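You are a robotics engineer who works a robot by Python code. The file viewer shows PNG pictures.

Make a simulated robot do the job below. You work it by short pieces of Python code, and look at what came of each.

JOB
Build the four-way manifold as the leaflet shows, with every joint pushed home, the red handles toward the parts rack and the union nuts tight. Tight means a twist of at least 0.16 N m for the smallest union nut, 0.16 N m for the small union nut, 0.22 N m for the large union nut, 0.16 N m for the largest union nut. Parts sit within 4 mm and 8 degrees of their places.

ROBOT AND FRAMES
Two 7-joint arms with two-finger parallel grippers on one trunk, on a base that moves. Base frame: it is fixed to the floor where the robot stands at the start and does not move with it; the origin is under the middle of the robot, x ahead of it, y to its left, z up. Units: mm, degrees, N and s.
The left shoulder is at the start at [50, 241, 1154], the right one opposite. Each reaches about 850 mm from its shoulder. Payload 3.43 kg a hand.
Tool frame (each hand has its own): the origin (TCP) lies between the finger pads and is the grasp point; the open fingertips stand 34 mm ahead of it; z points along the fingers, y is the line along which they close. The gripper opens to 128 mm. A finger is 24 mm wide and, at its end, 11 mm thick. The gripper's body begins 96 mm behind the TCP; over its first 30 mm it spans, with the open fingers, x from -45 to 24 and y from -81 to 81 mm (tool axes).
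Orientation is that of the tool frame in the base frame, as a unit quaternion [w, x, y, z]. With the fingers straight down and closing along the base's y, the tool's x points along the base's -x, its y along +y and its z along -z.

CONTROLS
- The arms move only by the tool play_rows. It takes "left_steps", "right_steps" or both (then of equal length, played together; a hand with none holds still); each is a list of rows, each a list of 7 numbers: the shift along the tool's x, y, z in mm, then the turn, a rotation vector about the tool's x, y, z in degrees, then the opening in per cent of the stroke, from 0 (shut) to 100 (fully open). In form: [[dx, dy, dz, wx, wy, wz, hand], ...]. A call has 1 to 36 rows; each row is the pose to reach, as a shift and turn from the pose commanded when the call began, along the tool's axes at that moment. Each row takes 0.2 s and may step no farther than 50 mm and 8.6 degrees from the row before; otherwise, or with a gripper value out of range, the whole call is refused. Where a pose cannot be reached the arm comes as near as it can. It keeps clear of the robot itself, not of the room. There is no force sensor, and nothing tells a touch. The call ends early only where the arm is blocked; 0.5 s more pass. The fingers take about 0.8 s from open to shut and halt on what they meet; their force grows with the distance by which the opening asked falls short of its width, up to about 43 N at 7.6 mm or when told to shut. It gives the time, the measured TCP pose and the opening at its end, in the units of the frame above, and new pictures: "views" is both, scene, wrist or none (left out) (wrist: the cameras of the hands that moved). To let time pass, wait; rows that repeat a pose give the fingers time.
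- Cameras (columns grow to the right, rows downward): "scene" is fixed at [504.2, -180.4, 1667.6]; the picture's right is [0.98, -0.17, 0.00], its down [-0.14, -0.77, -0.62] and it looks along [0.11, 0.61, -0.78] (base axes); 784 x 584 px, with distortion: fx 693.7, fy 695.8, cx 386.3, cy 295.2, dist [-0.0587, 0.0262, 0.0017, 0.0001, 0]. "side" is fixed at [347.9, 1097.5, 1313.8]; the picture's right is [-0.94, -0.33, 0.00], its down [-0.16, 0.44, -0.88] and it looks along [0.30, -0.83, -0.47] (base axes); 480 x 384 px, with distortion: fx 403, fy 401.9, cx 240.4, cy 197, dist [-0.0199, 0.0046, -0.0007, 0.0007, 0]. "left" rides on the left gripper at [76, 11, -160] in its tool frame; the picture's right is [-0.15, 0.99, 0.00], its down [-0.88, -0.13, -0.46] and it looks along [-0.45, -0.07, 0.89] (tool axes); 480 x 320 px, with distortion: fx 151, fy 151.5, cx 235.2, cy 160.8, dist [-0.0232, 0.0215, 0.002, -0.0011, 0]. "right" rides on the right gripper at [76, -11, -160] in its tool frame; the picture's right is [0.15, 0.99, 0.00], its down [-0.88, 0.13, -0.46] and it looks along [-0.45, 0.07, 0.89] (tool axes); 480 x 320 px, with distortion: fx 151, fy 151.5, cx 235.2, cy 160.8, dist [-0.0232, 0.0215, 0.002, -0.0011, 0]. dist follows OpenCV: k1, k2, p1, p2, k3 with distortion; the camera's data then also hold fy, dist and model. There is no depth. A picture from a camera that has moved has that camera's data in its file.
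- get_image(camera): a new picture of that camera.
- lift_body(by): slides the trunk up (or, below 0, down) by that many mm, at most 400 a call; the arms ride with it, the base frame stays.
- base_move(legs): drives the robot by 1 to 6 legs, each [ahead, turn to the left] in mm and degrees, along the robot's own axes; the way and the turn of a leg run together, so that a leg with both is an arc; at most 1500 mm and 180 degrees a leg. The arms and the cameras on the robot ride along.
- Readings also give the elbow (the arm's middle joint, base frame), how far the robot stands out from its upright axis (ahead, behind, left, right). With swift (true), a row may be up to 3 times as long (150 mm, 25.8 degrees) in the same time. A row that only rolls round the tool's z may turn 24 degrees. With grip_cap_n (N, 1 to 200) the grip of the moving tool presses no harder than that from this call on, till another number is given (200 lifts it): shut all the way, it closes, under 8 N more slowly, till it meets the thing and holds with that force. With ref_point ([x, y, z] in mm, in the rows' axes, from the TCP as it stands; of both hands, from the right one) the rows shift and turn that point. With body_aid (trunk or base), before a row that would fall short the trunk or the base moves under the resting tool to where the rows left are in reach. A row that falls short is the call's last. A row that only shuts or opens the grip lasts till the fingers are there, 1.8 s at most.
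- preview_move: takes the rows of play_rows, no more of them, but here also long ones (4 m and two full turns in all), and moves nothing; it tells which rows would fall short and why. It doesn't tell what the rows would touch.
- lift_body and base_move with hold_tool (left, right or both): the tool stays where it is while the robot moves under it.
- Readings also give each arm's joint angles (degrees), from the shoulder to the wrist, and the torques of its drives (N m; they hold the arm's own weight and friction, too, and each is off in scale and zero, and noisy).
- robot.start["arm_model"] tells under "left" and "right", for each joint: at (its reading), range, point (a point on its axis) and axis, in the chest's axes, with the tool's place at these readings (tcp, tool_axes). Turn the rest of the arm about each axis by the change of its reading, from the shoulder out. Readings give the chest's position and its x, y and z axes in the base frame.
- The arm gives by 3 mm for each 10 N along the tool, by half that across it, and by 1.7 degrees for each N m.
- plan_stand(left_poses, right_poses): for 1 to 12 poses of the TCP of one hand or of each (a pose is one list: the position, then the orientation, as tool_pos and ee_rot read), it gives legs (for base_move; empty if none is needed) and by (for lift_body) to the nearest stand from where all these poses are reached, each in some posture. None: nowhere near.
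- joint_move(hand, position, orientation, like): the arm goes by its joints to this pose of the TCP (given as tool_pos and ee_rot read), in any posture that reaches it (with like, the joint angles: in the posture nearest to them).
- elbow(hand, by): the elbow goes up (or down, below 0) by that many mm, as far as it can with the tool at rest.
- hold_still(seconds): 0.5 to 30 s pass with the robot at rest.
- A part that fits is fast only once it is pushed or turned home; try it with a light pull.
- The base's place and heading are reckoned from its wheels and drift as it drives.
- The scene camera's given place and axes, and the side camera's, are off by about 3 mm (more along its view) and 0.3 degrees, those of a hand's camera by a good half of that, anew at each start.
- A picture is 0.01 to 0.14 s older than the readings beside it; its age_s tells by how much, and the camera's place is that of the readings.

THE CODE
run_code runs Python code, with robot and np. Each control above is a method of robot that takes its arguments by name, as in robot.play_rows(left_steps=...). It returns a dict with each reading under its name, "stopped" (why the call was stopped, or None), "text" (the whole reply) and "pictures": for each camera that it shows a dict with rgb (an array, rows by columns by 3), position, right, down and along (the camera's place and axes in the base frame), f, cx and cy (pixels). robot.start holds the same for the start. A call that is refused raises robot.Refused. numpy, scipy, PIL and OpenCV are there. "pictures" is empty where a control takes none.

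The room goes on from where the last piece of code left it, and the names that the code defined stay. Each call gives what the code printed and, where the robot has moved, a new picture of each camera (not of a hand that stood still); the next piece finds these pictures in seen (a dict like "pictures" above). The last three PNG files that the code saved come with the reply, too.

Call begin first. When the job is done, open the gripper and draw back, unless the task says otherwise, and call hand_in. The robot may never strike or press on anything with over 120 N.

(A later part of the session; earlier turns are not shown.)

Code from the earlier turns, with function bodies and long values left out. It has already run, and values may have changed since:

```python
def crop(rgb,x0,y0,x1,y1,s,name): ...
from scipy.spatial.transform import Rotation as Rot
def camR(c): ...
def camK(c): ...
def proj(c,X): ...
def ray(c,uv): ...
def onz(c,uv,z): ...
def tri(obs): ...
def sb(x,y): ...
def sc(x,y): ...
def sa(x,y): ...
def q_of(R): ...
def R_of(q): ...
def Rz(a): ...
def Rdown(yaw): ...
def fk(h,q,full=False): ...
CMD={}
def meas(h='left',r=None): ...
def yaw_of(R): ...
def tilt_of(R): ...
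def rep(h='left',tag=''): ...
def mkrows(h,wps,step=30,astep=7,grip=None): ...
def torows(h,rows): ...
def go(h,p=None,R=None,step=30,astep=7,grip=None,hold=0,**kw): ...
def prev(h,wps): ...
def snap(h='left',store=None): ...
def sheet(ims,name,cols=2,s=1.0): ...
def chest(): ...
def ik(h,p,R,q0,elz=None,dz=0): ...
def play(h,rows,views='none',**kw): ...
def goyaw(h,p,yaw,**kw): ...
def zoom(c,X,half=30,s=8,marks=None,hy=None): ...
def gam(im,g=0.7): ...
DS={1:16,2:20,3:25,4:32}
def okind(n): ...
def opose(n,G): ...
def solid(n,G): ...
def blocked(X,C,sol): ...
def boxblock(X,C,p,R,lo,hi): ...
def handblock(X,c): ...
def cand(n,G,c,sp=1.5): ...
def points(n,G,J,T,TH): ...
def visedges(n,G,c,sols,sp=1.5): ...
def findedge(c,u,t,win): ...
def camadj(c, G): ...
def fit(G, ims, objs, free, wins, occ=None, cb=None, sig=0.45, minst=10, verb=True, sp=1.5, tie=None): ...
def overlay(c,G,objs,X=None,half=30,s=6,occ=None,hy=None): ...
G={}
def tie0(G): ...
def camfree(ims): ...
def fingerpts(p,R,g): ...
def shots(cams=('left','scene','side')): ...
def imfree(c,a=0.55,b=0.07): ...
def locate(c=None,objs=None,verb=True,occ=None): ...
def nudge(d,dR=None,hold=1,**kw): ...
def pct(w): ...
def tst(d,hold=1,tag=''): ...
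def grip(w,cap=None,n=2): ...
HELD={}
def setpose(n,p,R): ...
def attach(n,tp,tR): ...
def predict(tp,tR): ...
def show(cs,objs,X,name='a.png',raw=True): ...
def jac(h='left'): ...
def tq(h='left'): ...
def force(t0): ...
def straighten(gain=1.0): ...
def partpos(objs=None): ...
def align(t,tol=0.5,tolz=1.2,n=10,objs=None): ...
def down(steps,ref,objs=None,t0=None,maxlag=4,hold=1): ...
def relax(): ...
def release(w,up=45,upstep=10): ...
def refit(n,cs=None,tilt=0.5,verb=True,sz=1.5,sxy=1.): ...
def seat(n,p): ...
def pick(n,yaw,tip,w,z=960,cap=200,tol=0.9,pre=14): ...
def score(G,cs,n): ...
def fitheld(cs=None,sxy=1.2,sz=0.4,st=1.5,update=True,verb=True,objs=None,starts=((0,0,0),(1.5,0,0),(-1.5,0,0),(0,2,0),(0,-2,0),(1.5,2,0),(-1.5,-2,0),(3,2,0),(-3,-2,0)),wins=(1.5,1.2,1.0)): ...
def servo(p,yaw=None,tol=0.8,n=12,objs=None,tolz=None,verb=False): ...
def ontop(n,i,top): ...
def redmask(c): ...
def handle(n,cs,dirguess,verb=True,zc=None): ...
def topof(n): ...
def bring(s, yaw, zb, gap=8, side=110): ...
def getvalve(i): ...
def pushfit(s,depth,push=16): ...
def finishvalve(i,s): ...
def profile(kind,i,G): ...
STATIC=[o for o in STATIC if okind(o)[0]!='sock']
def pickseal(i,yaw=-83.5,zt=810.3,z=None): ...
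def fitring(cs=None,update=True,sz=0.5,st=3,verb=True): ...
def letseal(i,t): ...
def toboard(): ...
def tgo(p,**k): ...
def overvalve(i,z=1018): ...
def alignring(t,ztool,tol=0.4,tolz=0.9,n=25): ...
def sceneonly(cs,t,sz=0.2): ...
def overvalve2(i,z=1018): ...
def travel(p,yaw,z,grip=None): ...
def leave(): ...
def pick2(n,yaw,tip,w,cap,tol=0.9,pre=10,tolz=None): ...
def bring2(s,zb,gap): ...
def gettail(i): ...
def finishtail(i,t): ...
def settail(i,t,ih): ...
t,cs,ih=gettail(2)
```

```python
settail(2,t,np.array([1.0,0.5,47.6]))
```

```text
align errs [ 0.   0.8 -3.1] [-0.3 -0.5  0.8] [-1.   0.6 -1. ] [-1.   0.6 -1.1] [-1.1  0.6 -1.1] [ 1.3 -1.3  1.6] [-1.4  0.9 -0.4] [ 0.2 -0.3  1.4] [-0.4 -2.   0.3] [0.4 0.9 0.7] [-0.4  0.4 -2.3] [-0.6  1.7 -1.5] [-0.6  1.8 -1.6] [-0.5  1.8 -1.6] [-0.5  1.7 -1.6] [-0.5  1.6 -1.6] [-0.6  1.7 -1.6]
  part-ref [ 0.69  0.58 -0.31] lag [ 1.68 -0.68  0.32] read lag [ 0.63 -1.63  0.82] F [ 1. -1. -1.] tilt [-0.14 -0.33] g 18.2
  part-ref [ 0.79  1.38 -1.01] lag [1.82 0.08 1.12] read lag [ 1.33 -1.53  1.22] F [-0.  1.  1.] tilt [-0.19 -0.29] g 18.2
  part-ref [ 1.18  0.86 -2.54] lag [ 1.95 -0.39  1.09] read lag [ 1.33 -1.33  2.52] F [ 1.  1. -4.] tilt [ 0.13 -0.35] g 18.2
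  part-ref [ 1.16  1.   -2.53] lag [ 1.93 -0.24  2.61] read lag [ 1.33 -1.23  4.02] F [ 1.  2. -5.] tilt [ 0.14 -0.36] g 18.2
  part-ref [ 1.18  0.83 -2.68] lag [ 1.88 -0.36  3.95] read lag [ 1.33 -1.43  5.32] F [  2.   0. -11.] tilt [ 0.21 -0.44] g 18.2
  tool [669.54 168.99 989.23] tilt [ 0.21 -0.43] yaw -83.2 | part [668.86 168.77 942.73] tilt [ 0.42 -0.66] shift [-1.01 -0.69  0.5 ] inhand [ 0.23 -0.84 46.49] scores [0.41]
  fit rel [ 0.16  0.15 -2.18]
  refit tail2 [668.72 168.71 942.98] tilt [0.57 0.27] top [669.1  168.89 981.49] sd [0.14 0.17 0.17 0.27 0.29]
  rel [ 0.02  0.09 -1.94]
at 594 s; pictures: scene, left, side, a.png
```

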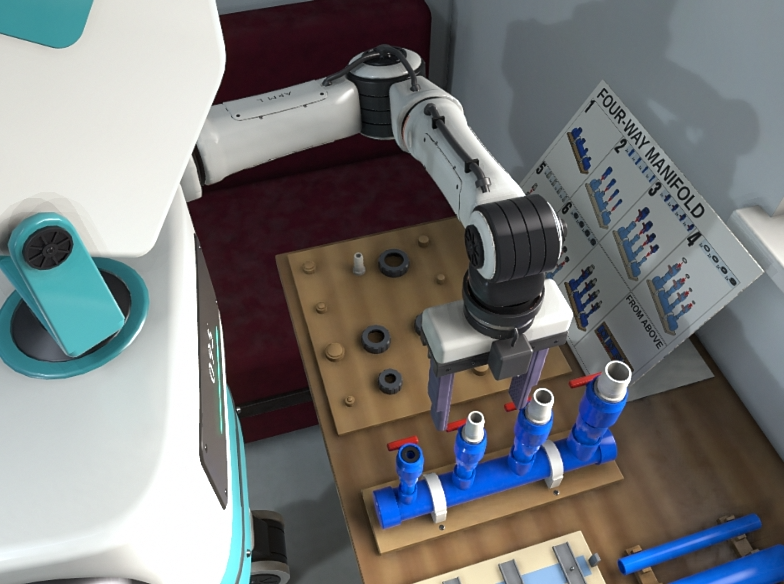

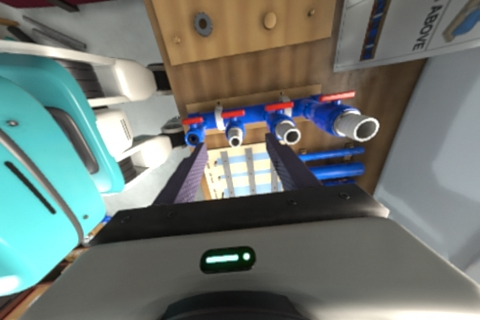

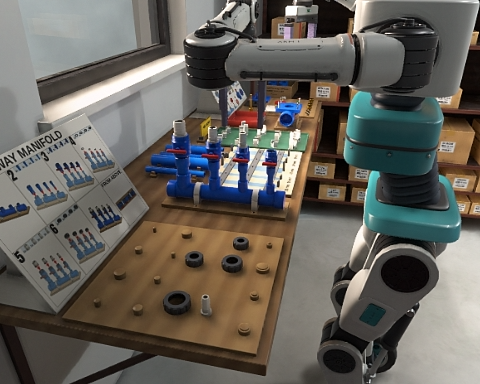

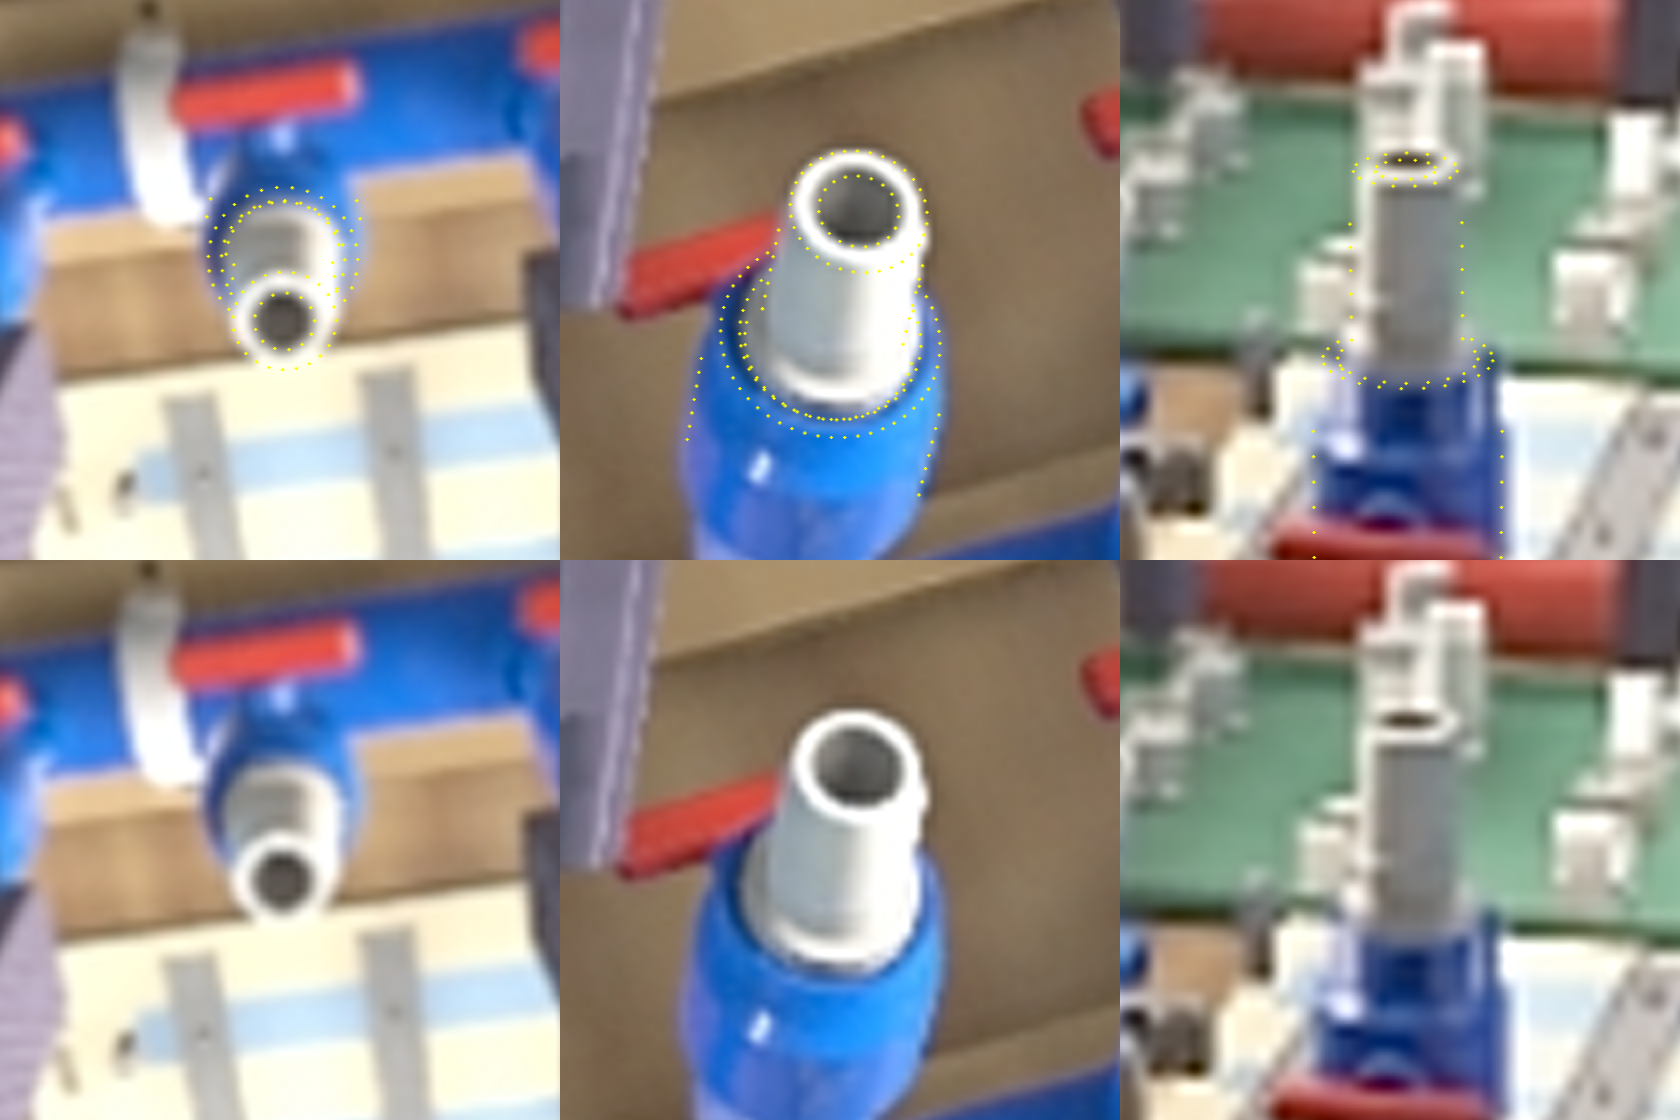

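```python
def align(t,tol=0.5,tolz=1.2,n=10,objs=None):
    t=np.array(t,float); errs=[]; offs=[]; last=None
    for k in range(n+1):
        p,a,R=partpos(objs); e=t-p; errs.append(np.round(e,1))
        stuck=last is not None and np.linalg.norm(e-last)<0.3; last=e
        if not stuck: offs.append(CMD['left'][0]-p)
        if (np.hypot(*e[:2])<tol*(1+k/25) and abs(e[2])<tolz) or k==n: break
        want=t+np.mean(offs,0)*0.8+0.2*(-CMD['left'][1]@HELD['p'])
        nudge((want-CMD['left'][0])+0.25*e+np.random.randn(3)*np.array([.25,.25,.12])*(k>1)*(2 if stuck else 1))
    print('  align errs',*errs); return e
def gettail(i):
    n=f'tail{i}'; leave(); pick2(n,-83.5,25,DS[i]+12,20); t=topof(f'val{i}'); bring2(t,t[2]+22,6)
    p,Ro,a,R,cs=fitheld(update=False,sxy=0.8,st=1.0); print('err fit',t-p,'err pred',t-(a+R@HELD['p'])); show(cs,[n,f'val{i}'],t+[0,0,15]); return t,cs,R.T@(p-a)
t,cs,ih=gettail(1)
```

```text
over [-0.34 -2.17] score 0.29
Traceback (most recent call last):
  File "code70", line 15, in <module>
    t,cs,ih=gettail(1)
            ~~~~~~~^^^
  File "code70", line 13, in gettail
    n=f'tail{i}'; leave(); pick2(n,-83.5,25,DS[i]+12,20); t=topof(f'val{i}'); bring2(t,t[2]+22,6)
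                           ~~~~~^^^^^^^^^^^^^^^^^^^^^^^^
  File "code63", line 13, in pick2
    cs=shots(['left','scene']); a,R,c=locate(cs[0],verb=False); print('  over',a[:2]-p[:2],'score',round(score(G,cs[:1],n),2)); assert np.hypot(*(a[:2]-p[:2]))<4 and score(G,cs[:1],n)>0.4
                                                                                                                                       ^^^^^^^^^^^^^^^^^^^^^^^^^^^^^^^^^^^^^^^^^^^^^^^^^^^^
AssertionError
at 602 s; pictures: scene, left, side
```

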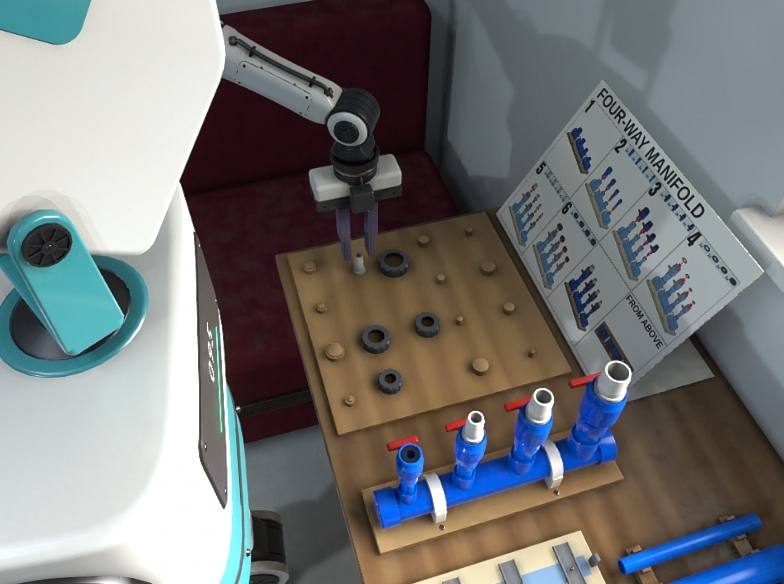

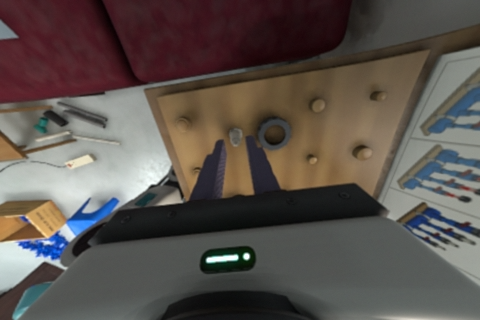

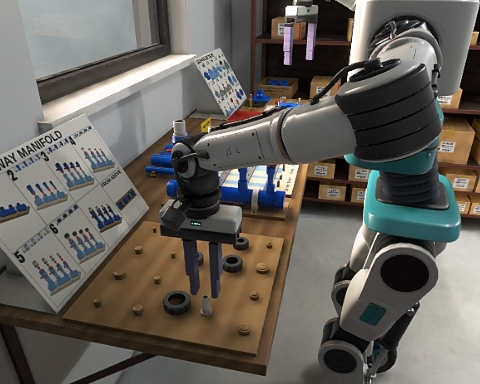

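```python
cs=shots(); a,R,_=locate(cs[0]); 
for x in cs[1:]: x['tp'],x['tR']=a,R
show(cs,['tail1','nut4'],opose('tail1',G)[0]+[10,0,15])
```

```text
vis p [594.71 582.34 851.15] yaw -83.37 tilt [-0.24 -0.27] corr [-0.69 -0.66  0.05] sd [0.19 0.22 0.45] cmd-p [ 0.33  2.18 -0.06]
at 602 s; pictures: a.png
```

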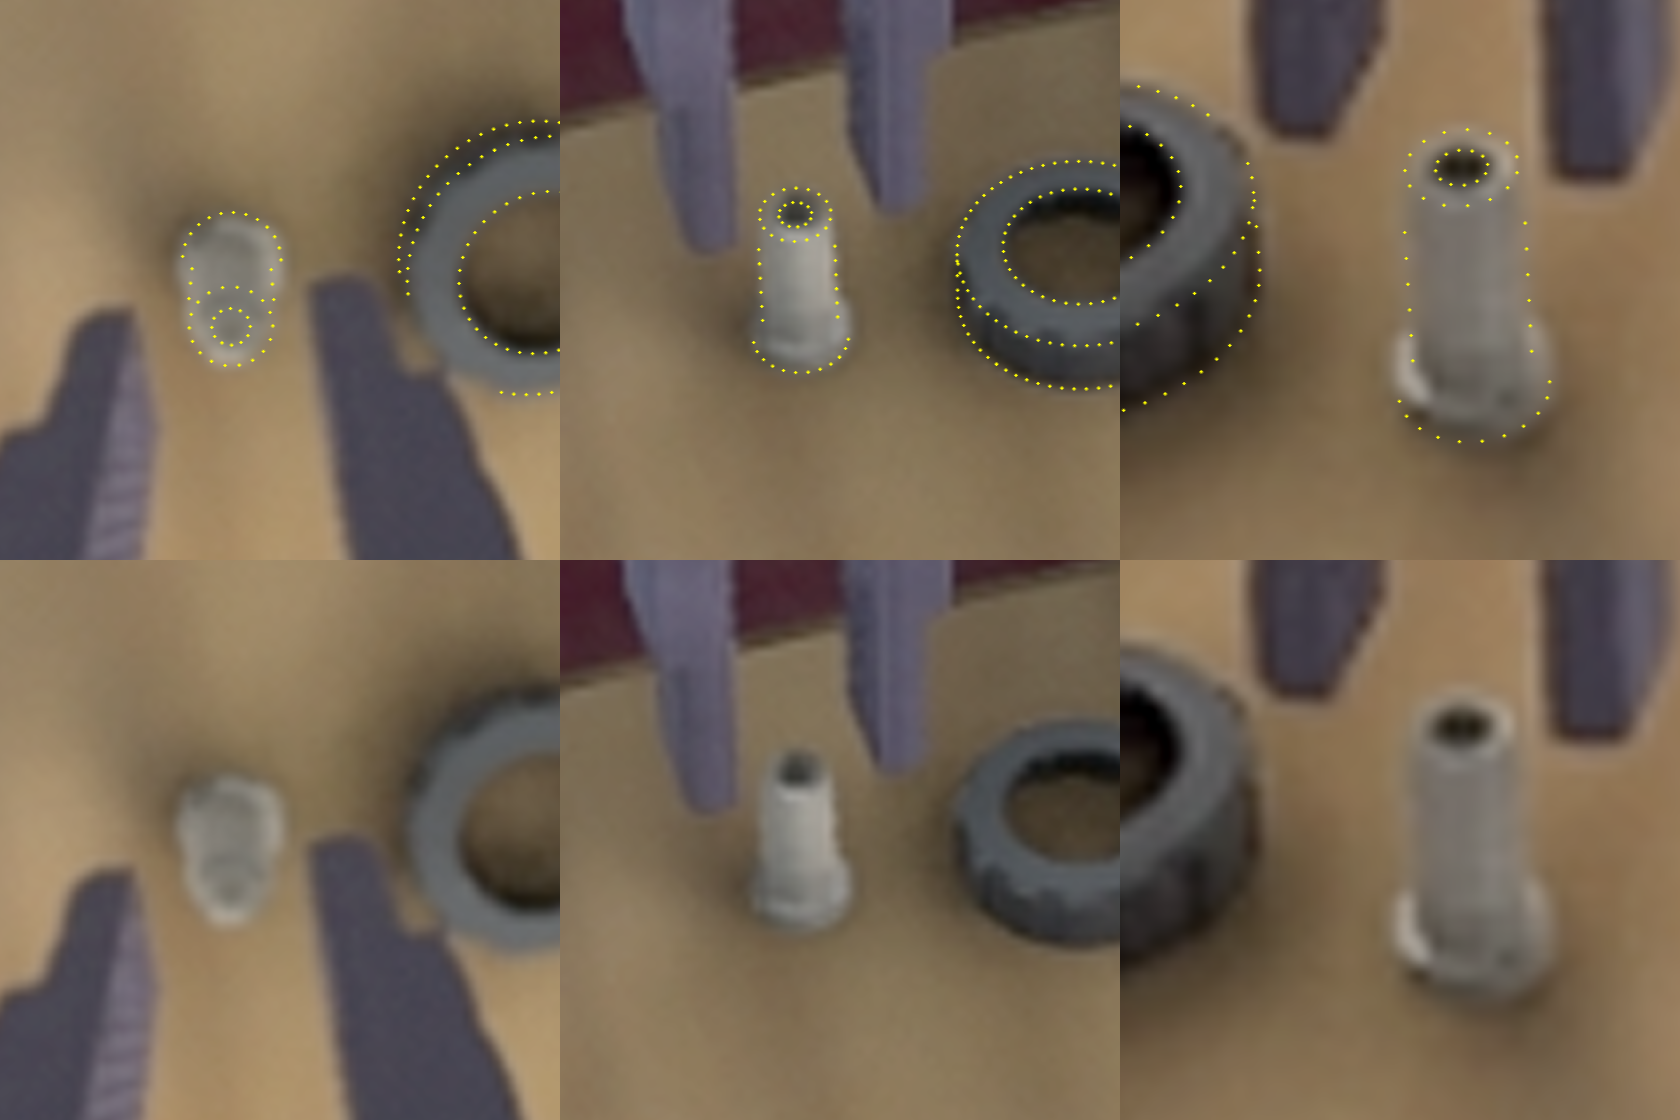

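```python
def pick3(n,tip,cap,tol=0.9,tolz=None):
    p=opose(n,G)[0]; top=p[2]+G[n+':H']; zt=top-tip+34
    go('left',[p[0],p[1]+1,zt],step=8,hold=1)
    a,R,c=servo([p[0],p[1],zt],tol=tol,n=12,tolz=tolz)
    grip(0,cap=cap,n=4); rep()
    a,R,c=locate(objs=[o for o in STATIC if o!=n],verb=False); attach(n,a,R); HELD['p'][1]=0.; HELD['gz']=34-tip/2; print('  inhand',HELD['p'])
n='tail1'; pick3(n,25,20); t=topof('val1'); bring2(t,t[2]+22,6)
p,Ro,a,R,cs=fitheld(update=False,sxy=0.8,st=1.0); print('err fit',t-p,'err pred',t-(a+R@HELD['p'])); show(cs,[n,'val1'],t+[0,0,15]); ih=R.T@(p-a)
```

```text
servo errs [-0.4 -0.5  2.4] [1.  0.9 0.8] [-0.4  1.1 -0.4] [ 0.1 -0.6 -0.7] yaw -83.34 tilt [-0.23 -0.25]
 l p [595.2 583.6 817.3] yaw -83.4 tilt [-0.23 -0.26] cmd-p [-0.44  1.76 -0.24] g 14.2 q [56.1, 87.4, -86.2, 110.3, 77.6, -62.7, -58.2] tq [6.32, 5.79, 4.11, 0.0, -0.09, 0.02, -0.07] chz 1212.2 
  inhand [-0.42  0.   48.21]
 l p [596.4 159.  994.2] yaw -83.4 tilt [-0.39 -0.27] cmd-p [-2.18  1.33 -1.19] g 14.2 q [84.9, 18.8, -81.1, 118.3, 89.4, -98.3, 15.1] tq [12.51, 0.05, 4.41, 0.0, -0.11, 0.08, -0.09] chz 1208.7 
  tool [597.03 158.83 993.8 ] tilt [-0.33 -0.29] yaw -83.4 | part [596.64 159.   945.61] tilt [-0.11 -1.21] shift [-0.15  0.83  0.01] inhand [ 0.43 -0.06 48.19] scores [0.47 0.4  0.41 0.47 0.47 0.46 0.43 0.42 0.44]
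err fit [-2.37  0.91 -6.8 ] err pred [-2.52  1.75 -6.79]
at 617 s; pictures: scene, left, side, a.png
```

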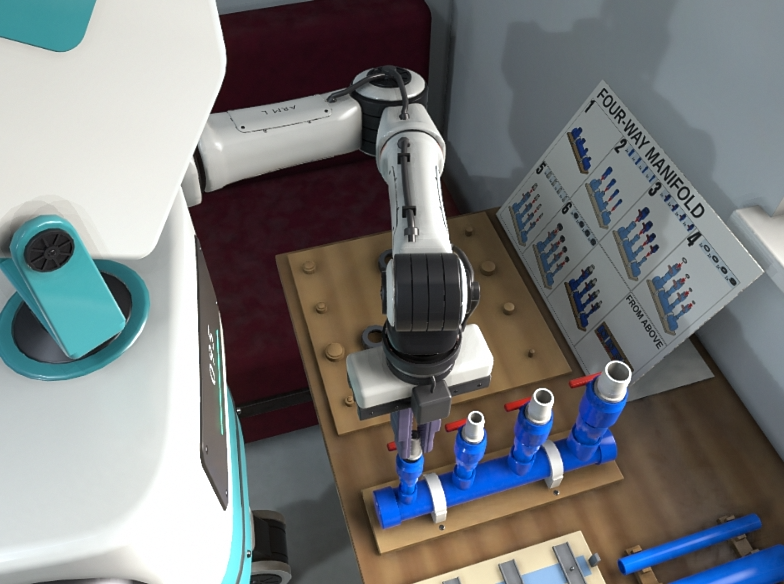

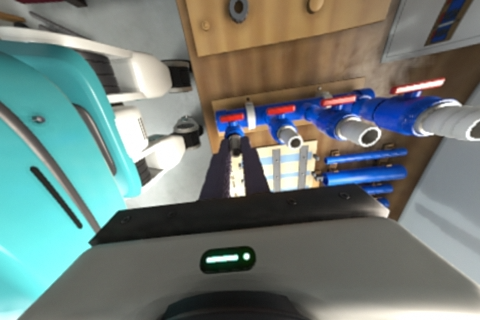

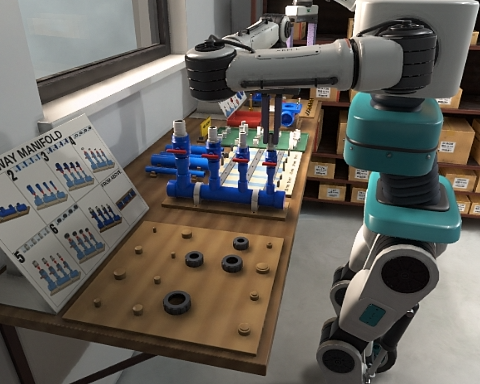

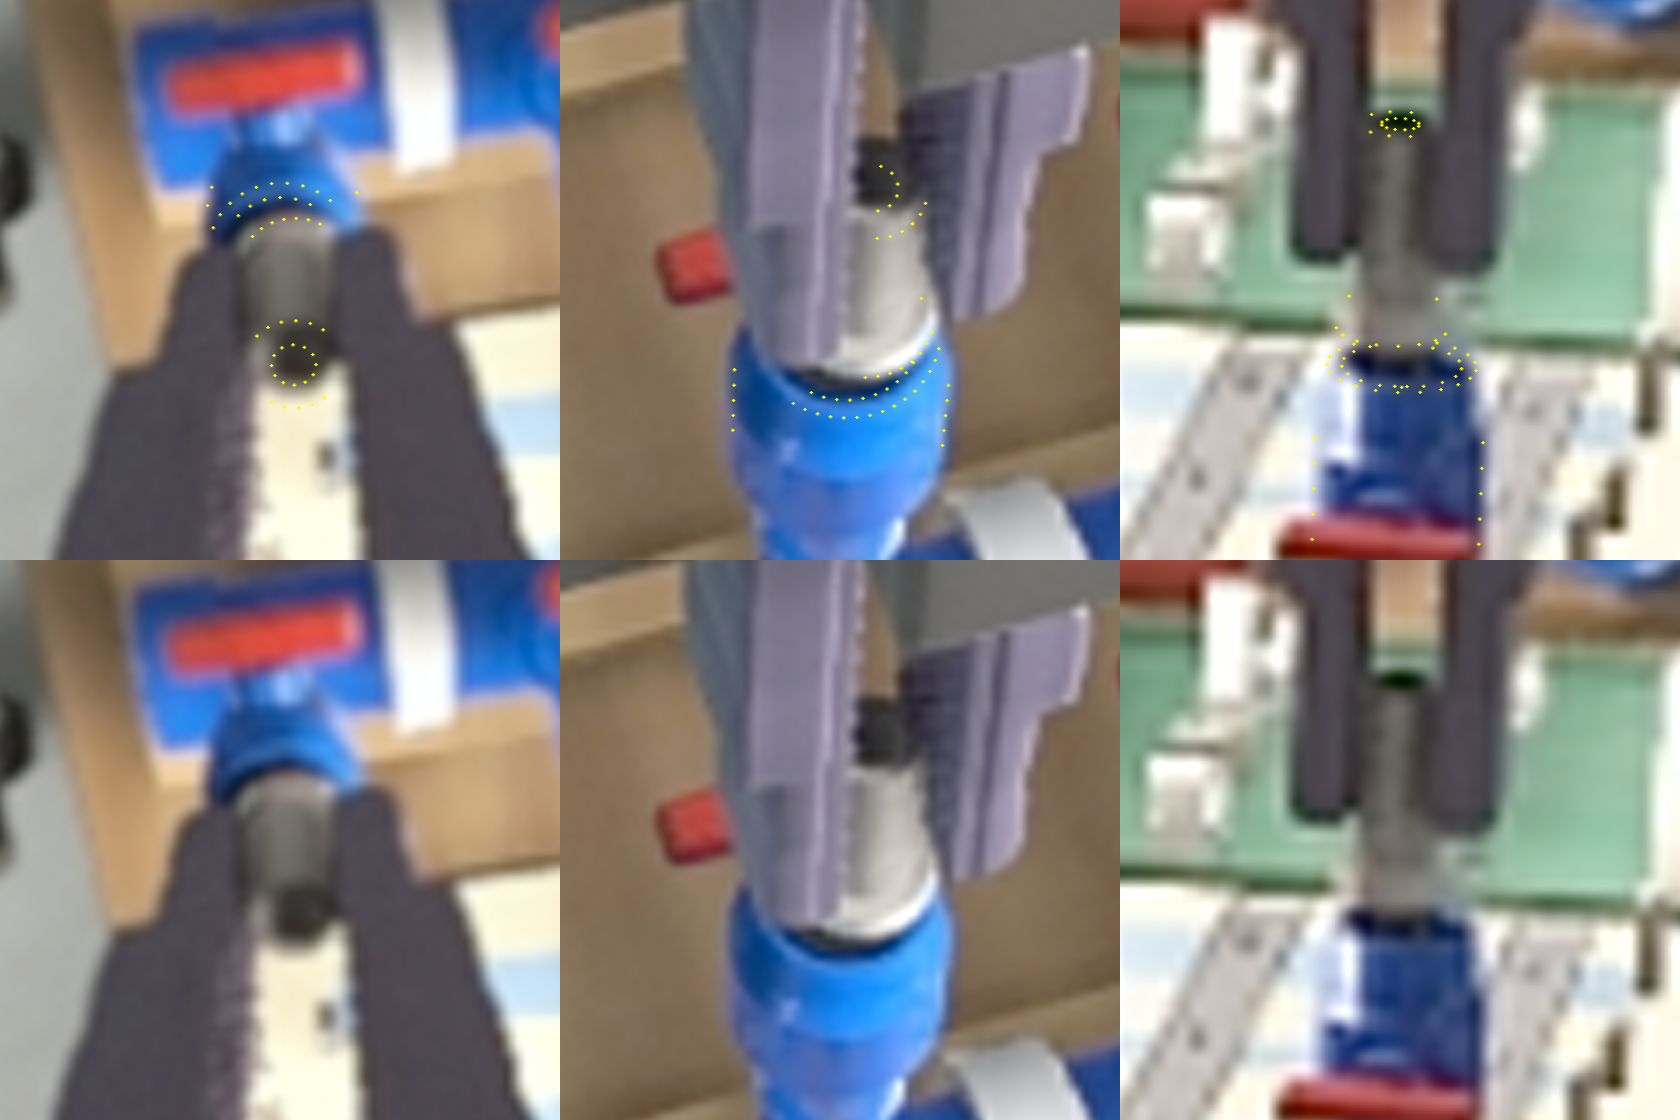

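```python
settail(1,t,ih)
```

```text
align errs [-2.5  1.3 -4. ] [ 1.6 -1.1  1. ] [ 1.9  1.4 -0.1] [0.1 0.7 1.1] [-1.3  0.4  0. ] [-0.3  0.  -0.9]
  part-ref [0.52 0.87 1.71] lag [ 1.9  -0.31  1.16] read lag [ 1.65 -1.21  1.45] F [ 0. -1. -2.] tilt [-0.14 -0.25] g 14.2
  part-ref [-3.03 -0.47 -1.15] lag [-1.61 -1.69 -0.2 ] read lag [-0.45 -2.31  0.05] F [ 0.  0. -1.] tilt [-0.2  -0.21] g 14.2
  part-ref [-1.37 -1.19 -2.2 ] lag [ 0.05 -2.37  0.25] read lag [ 0.65 -2.91  1.35] F [ 0. -2. -5.] tilt [-0.2  -0.26] g 14.2
  part-ref [-1.14 -1.32 -2.32] lag [ 0.15 -2.51  1.63] read lag [ 0.65 -3.01  2.75] F [-0. -2. -6.] tilt [-0.05 -0.24] g 14.2
  part-ref [-1.36 -1.45 -2.31] lag [ 0.05 -2.48  3.13] read lag [ 0.65 -3.11  4.15] F [  0.  -2. -10.] tilt [-0.18 -0.44] g 14.2
  part-ref [-0.95 -0.97 -2.26] lag [ 0.56 -2.08  4.68] read lag [ 0.75 -3.31  5.55] F [  0.  -3. -13.] tilt [-0.31 -0.33] g 14.2
  tool [593.59 159.23 984.75] tilt [-0.3  -0.33] yaw -83.3 | part [593.14 158.96 936.92] tilt [ 0.61 -0.25] shift [-0.16  0.01  0.37] inhand [ 0.03 -0.19 47.83] scores [0.45]
  fit rel [-1.13 -0.95 -1.88]
NOT SEATED
at 624 s; pictures: scene, left, side, a.png
```

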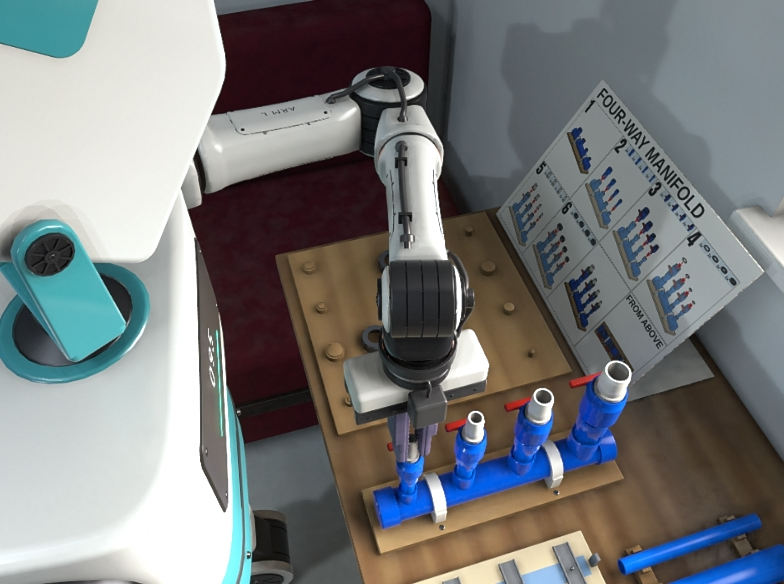

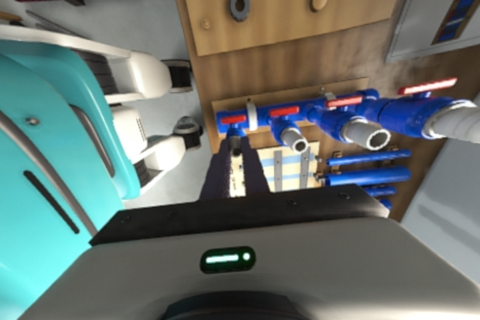

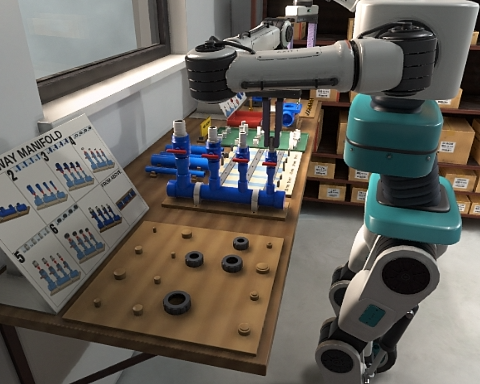

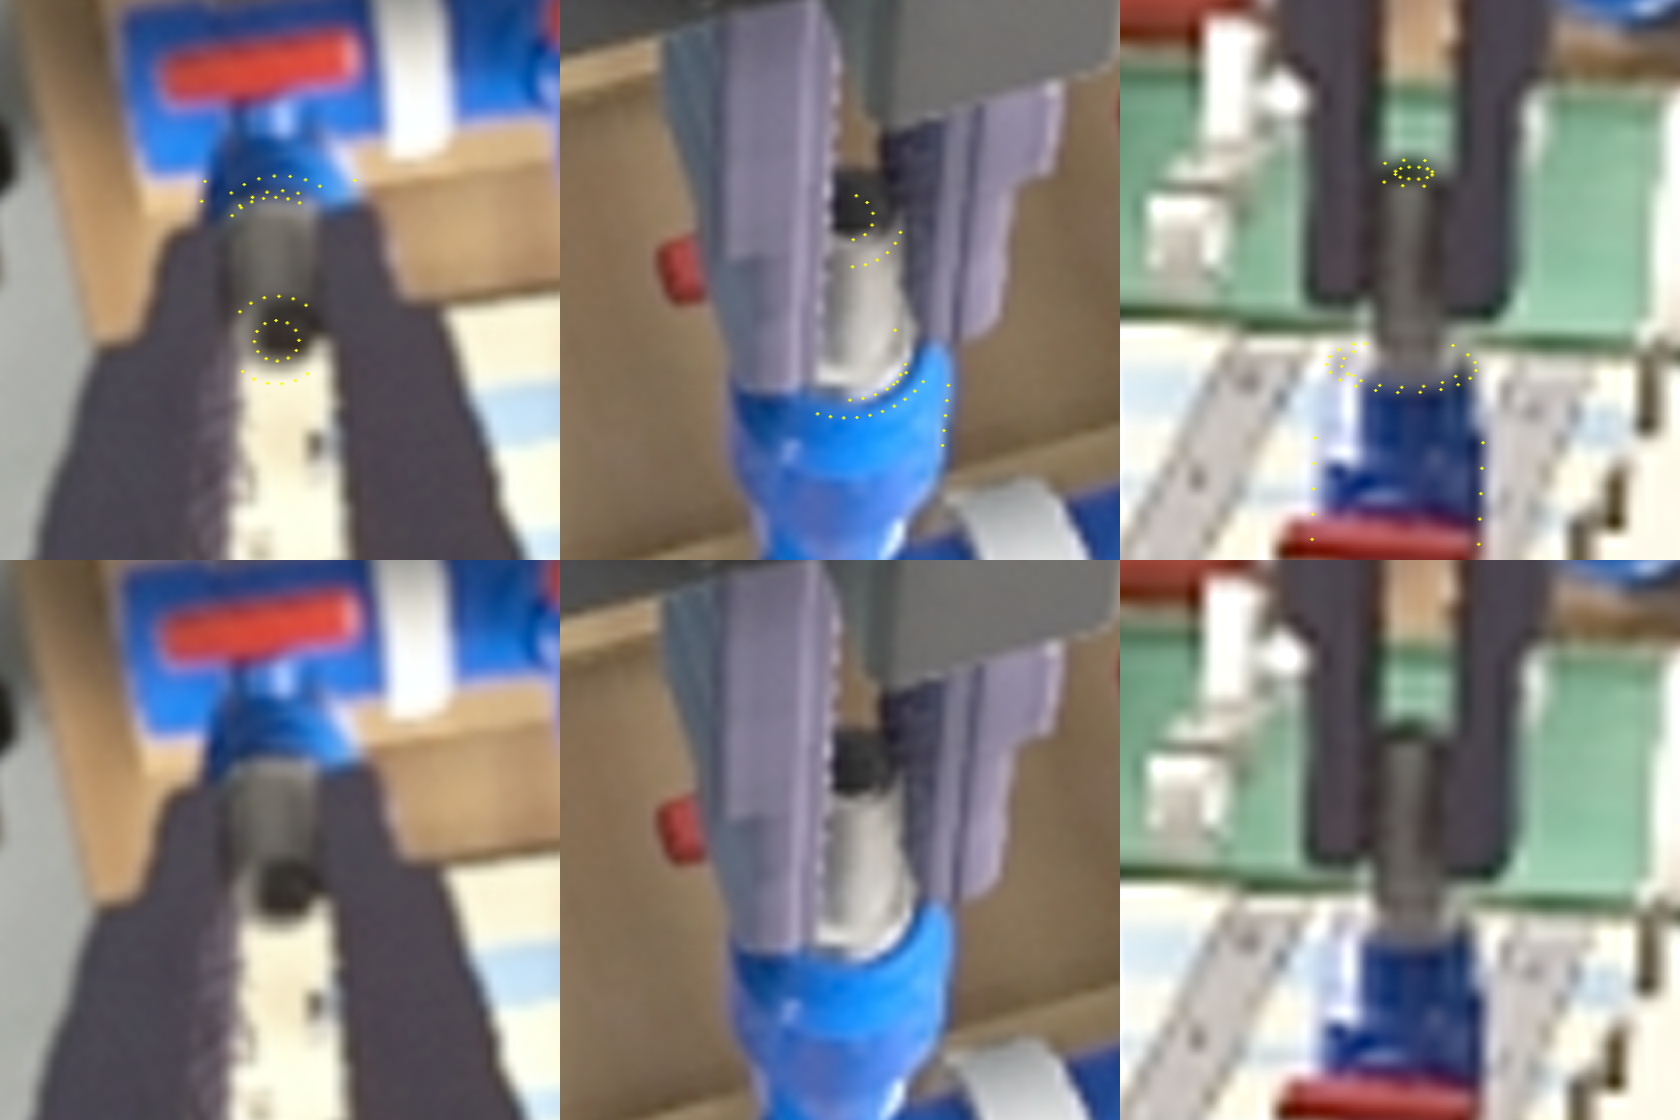

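```python
T0=np.array([12.5,0.05,4.4,0,-0.11,0.08,-0.09])
nudge([0.6,0,4.5],step=3)
for k in range(4):
    p,a,R=partpos(); print(p-t,np.round(force(T0)))
    if np.hypot(*(p-t)[:2])<0.7: break
    nudge([-(p-t)[0]*0.5,-(p-t)[1]*0.5,0])
p,lag=down([1.5,1.5,1.5],t,t0=T0,maxlag=3)
p2,Ro,a,R,cs=fitheld(update=False,sxy=0.8,st=1.0,starts=((0,0,0),)); print('  fit rel',p2-t)
if p2[2]-t[2]<-1.2 and np.hypot(*(p2-t)[:2])<1.3: finishtail(1,t)
```

```text
[-0.83 -0.18 -2.37] [ 2.  0. -3.]
[-0.81 -0.11 -2.38] [ 1. -0. -3.]
[-0.78 -0.15 -2.36] [ 2. -0. -3.]
[-0.7  -0.06 -2.38] [ 3.  1. -3.]
  part-ref [-0.27  1.15 -2.4 ] lag [-0.73 -0.13  1.55] read lag [-0.91 -1.36  2.55] F [ 3.  1. -5.] tilt [-0.54 -0.44] g 14.2
  part-ref [ 0.09  0.23 -1.73] lag [-0.38 -0.97  3.72] read lag [-0.51 -1.36  3.95] F [ 4. -0. -8.] tilt [-0.53 -0.53] g 14.2
  tool [594.82 160.59 985.28] tilt [-0.53 -0.53] yaw -83.5 | part [594.69 159.83 937.16] tilt [-0.02 -0.02] shift [ 0.34 -0.32  0.08] inhand [-0.36  0.27 48.12] scores [0.44]
  fit rel [ 0.42 -0.09 -1.65]
  refit tail1 [594.58 159.96 936.52] tilt [1.1  0.32] top [595.32 160.17 975.07] sd [0.14 0.18 0.2  0.28 0.32]
  rel [ 0.31  0.04 -2.29]
at 633 s; pictures: scene, left, side, a.png
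```

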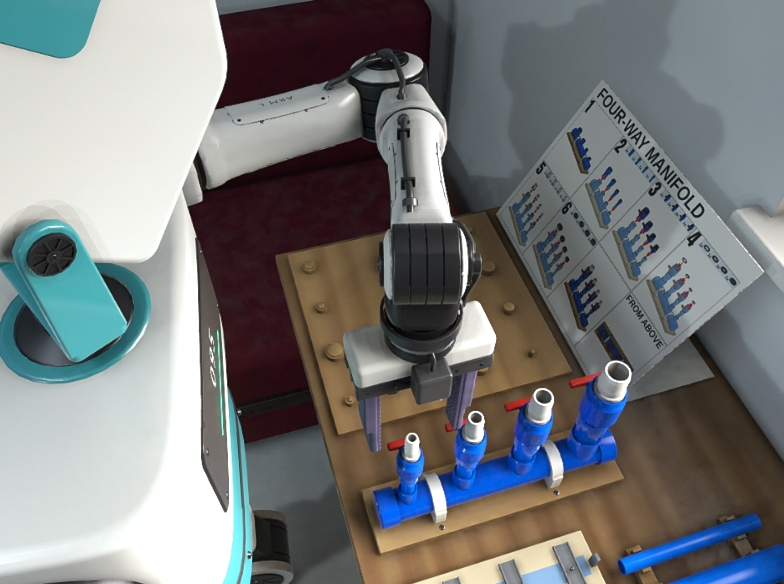

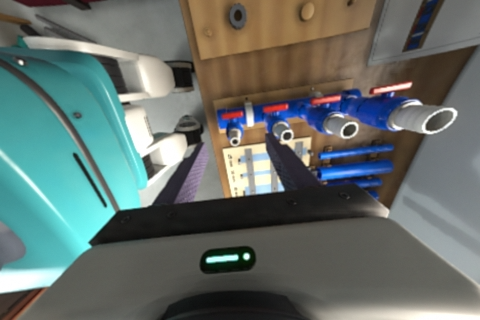

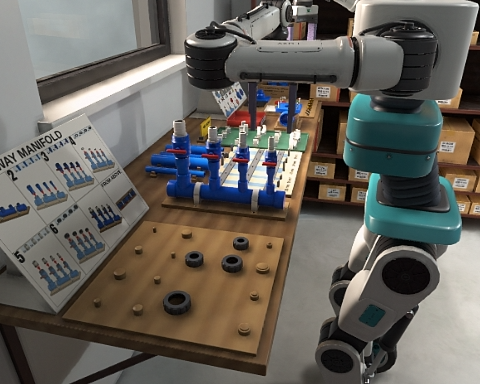

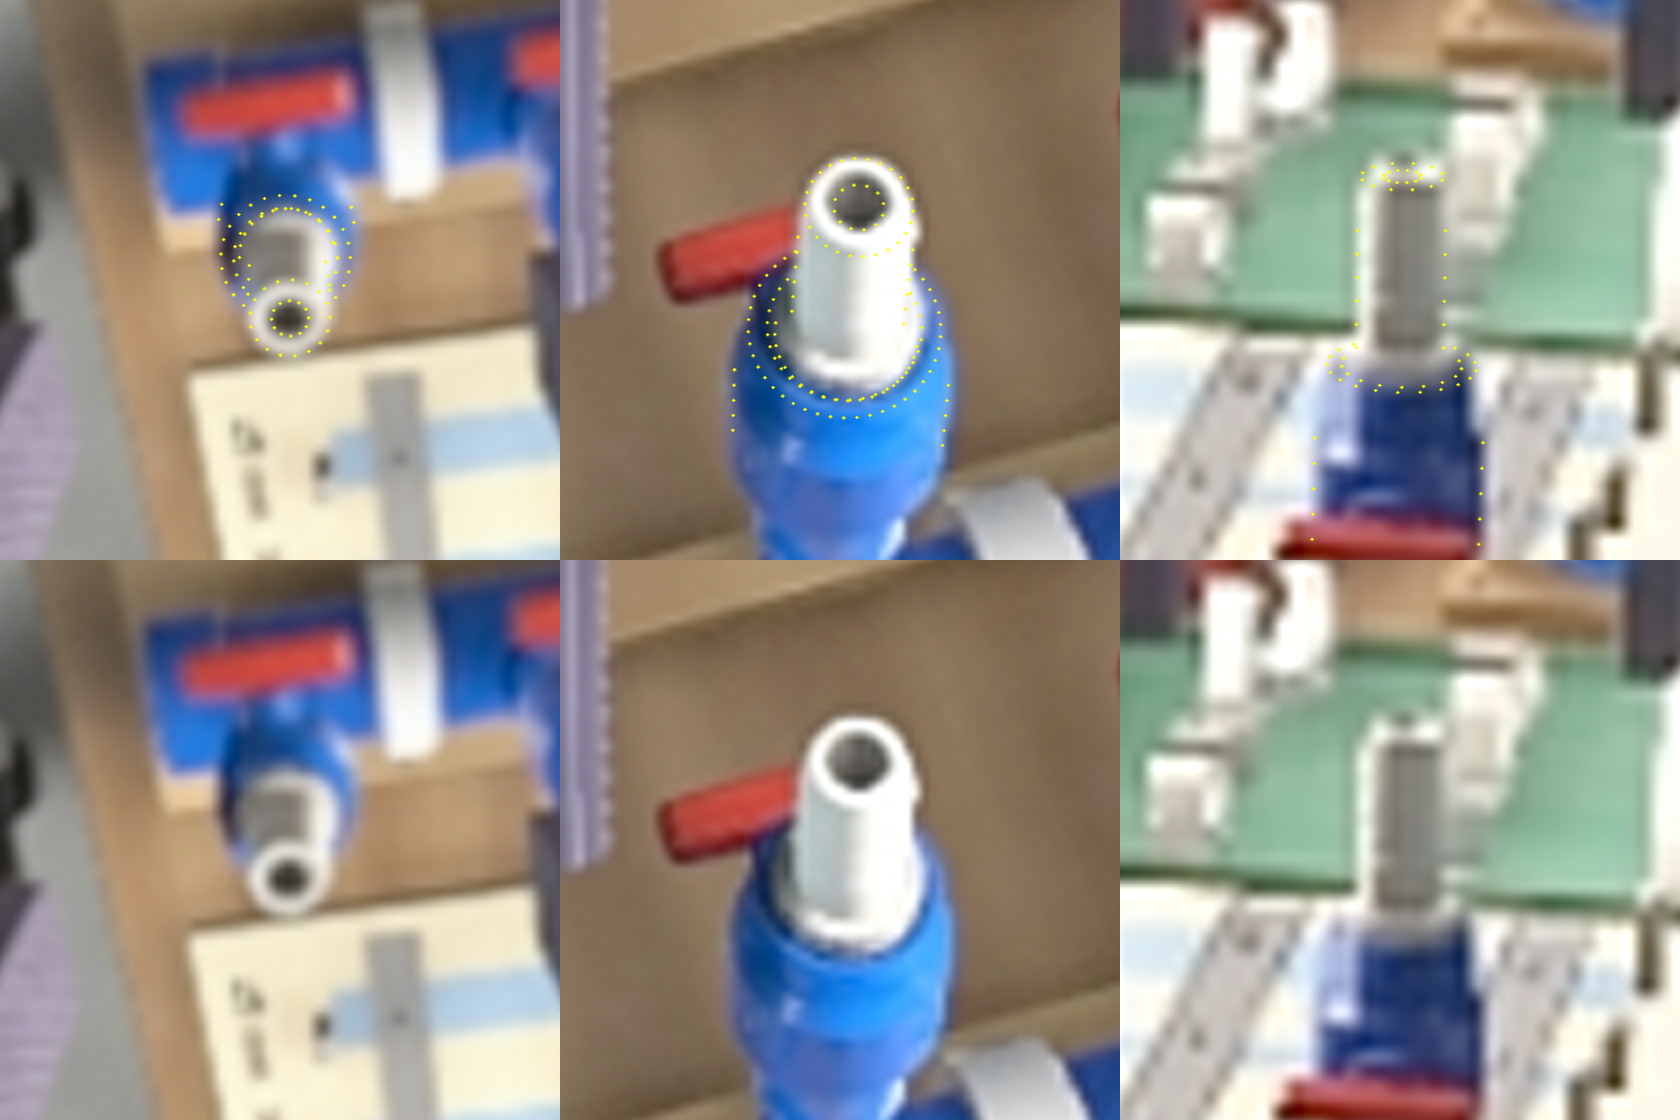

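```python
def pick2(n,yaw,tip,w,cap,tol=0.9,pre=10,tolz=None):
    p=opose(n,G)[0]; top=p[2]+G[n+':H']; zt=top-tip+34
    goyaw('left',[max(p[0],640),p[1],960],yaw,grip=pct(w),hold=0,step=20); go('left',[p[0],p[1],900],step=14)
    go('left',[p[0],p[1],top+34+pre],Rdown(yaw),step=14,hold=1)
    cs=shots(['left','scene']); a,R,c=locate(cs[0],verb=False); print('  over',a-[p[0],p[1],top+34+pre],'score',round(score(G,cs[:1],n),2)); assert np.hypot(*(a[:2]-p[:2]))<4 and score(G,cs[:1],n)>0.3
    go('left',[p[0],p[1],zt+0.5],step=6,hold=1)
    a,R,c=servo([p[0],p[1],zt],tol=tol,n=12,tolz=tolz)
    grip(0,cap=cap,n=4); rep()
    a,R,c=locate(objs=[o for o in STATIC if o!=n],verb=False); attach(n,a,R); HELD['p'][1]=0.; HELD['gz']=34-tip/2; print('  inhand',HELD['p'])
def getnut(i):
    n=f'nut{i}'; pick2(n,-83.5,12.5,2*G[n+':ro']+15,20,tolz=1.0)
    nudge([0,0,15],step=6); p,Ro,a,R,cs=fitring(st=1.0,sz=0.4)
    t=topof(f'tail{i}'); bring2(t,t[2]+15,5)
    p,Ro,a,R,cs=fitring(update=False,st=1.0); print('err fit',t-p,'err pred',t-(a+R@HELD['p'])); show(cs,[n,f'tail{i}'],t+[0,0,5]); return t,cs,R.T@(p-a)
leave(); t,cs,ih=getnut(4)
```

```text
over [ 0.46 -3.52 -1.91] score 0.33
  servo errs [0.2 3.4 1.6] [ 0.7  1.  -1.3] [-0.7 -1.3  2.4] [ 1.8  0.6 -0.6] [-0.   0.7  0.6] yaw -83.35 tilt [-0.31 -0.34]
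 l p [655.5 584.2 805.6] yaw -83.4 tilt [-0.3  -0.34] cmd-p [0.76 2.74 1.26] g 52.2 q [56.3, 77.1, -82.0, 97.9, 79.2, -66.7, -61.7] tq [8.9, 6.32, 4.2, 0.04, -0.1, 0.02, -0.09] chz 1209.6 
Traceback (most recent call last):
  File "code75", line 16, in <module>
    leave(); t,cs,ih=getnut(4)
                     ~~~~~~^^^
  File "code75", line 12, in getnut
    n=f'nut{i}'; pick2(n,-83.5,12.5,2*G[n+':ro']+15,20,tolz=1.0)
                 ~~~~~^^^^^^^^^^^^^^^^^^^^^^^^^^^^^^^^^^^^^^^^^^
  File "code75", line 10, in pick2
    a,R,c=locate(objs=[o for o in STATIC if o!=n],verb=False); attach(n,a,R); HELD['p'][1]=0.; HELD['gz']=34-tip/2; print('  inhand',HELD['p'])
          ~~~~~~^^^^^^^^^^^^^^^^^^^^^^^^^^^^^^^^^^^^^^^^^^^^^
  File "code16", line 21, in locate
    sd,obs=fit(G,[c],objs,imfree(c),[1.5,1.2,1.0],verb=False,occ=occ or OBJ,sp=2); ca=camadj(c,G)
           ~~~^^^^^^^^^^^^^^^^^^^^^^^^^^^^^^^^^^^^^^^^^^^^^^^^^^^^^^^^^^^^^^^^^^^
ValueError: need at least one array to concatenate
at 647 s; pictures: scene, left, side
```

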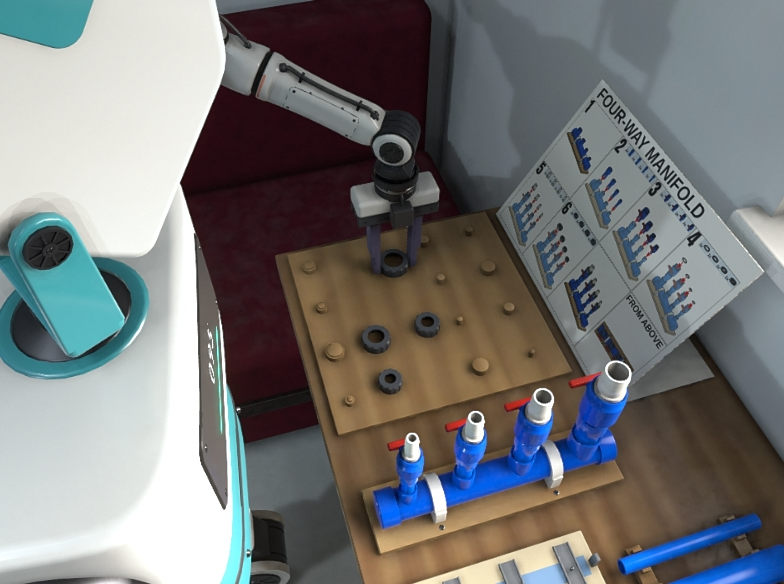

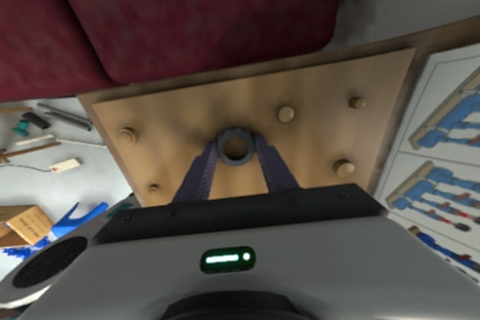

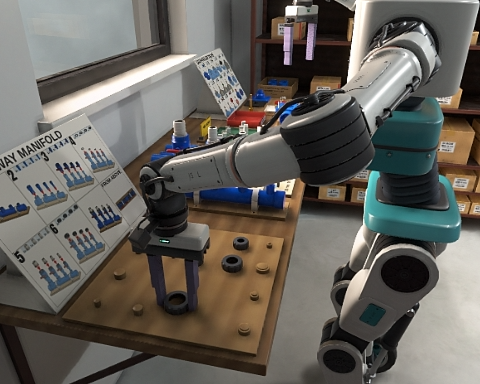

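```python
_locate0=locate
def locate(c=None,objs=None,verb=True,occ=None):
    c=c or shots(['left'])[0]
    try: return _locate0(c,objs,verb,occ)
    except ValueError: return c['tp'],c['tR'],c
def setax(tx,ty): return Rot.from_rotvec([-np.radians(ty),np.radians(tx),0]).as_matrix()
Rc=setax(0.24,0.3)@Rdown(-83.37); print(tilt_of(Rc))
CMD['left']=(CMD['left'][0]-[-0.2,2.0,0.4],Rc)
n='nut4'; a,R,c=locate(verb=True); attach(n,a,R); HELD['p'][1]=0; HELD['gz']=28; print(HELD['p'])
def carrynut(i):
    n=f'nut{i}'; nudge([0,0,15],step=6); 
    t=topof(f'tail{i}'); bring2(t,t[2]+15,5)
    p,Ro,a,R,cs=fitring(update=False,st=1.0); print('err fit',t-p,'err pred',t-(a+R@HELD['p'])); show(cs,[n,f'tail{i}'],t+[0,0,5]); return t,cs,R.T@(p-a)
t,cs,ih=carrynut(4)
```

```text
[-0.24 -0.3 ]
  vis p [655.83 584.38 805.09] yaw -83.35 tilt [-0.3  -0.34] corr [ 0.33  0.18 -0.51] sd [0.18 0.24 0.44] cmd-p [0.63 0.56 1.37]
[ 1.13  0.   36.55]
 l p [ 839.3  186.3 1038.6] yaw -83.4 tilt [0.07 0.25] cmd-p [-0.57  0.65  3.13] g 52.2 q [89.7, 7.5, -75.1, 58.7, 81.7, -102.6, -33.9] tq [17.11, -0.09, 3.59, 0.28, -0.06, 0.09, -0.13] chz 1209.1 
  tool [ 840.12  186.61 1037.39] | part [ 838.53  187.18 1003.72] tilt [ 0.85 -1.17] shift [-1.54 -0.74  2.87] inhand [ 0.59 -1.61 33.68] g 52.2
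err fit [-0.08  0.7  -3.55] err pred [-1.61 -0.03 -0.68]
at 658 s; pictures: scene, left, side, a.png
```

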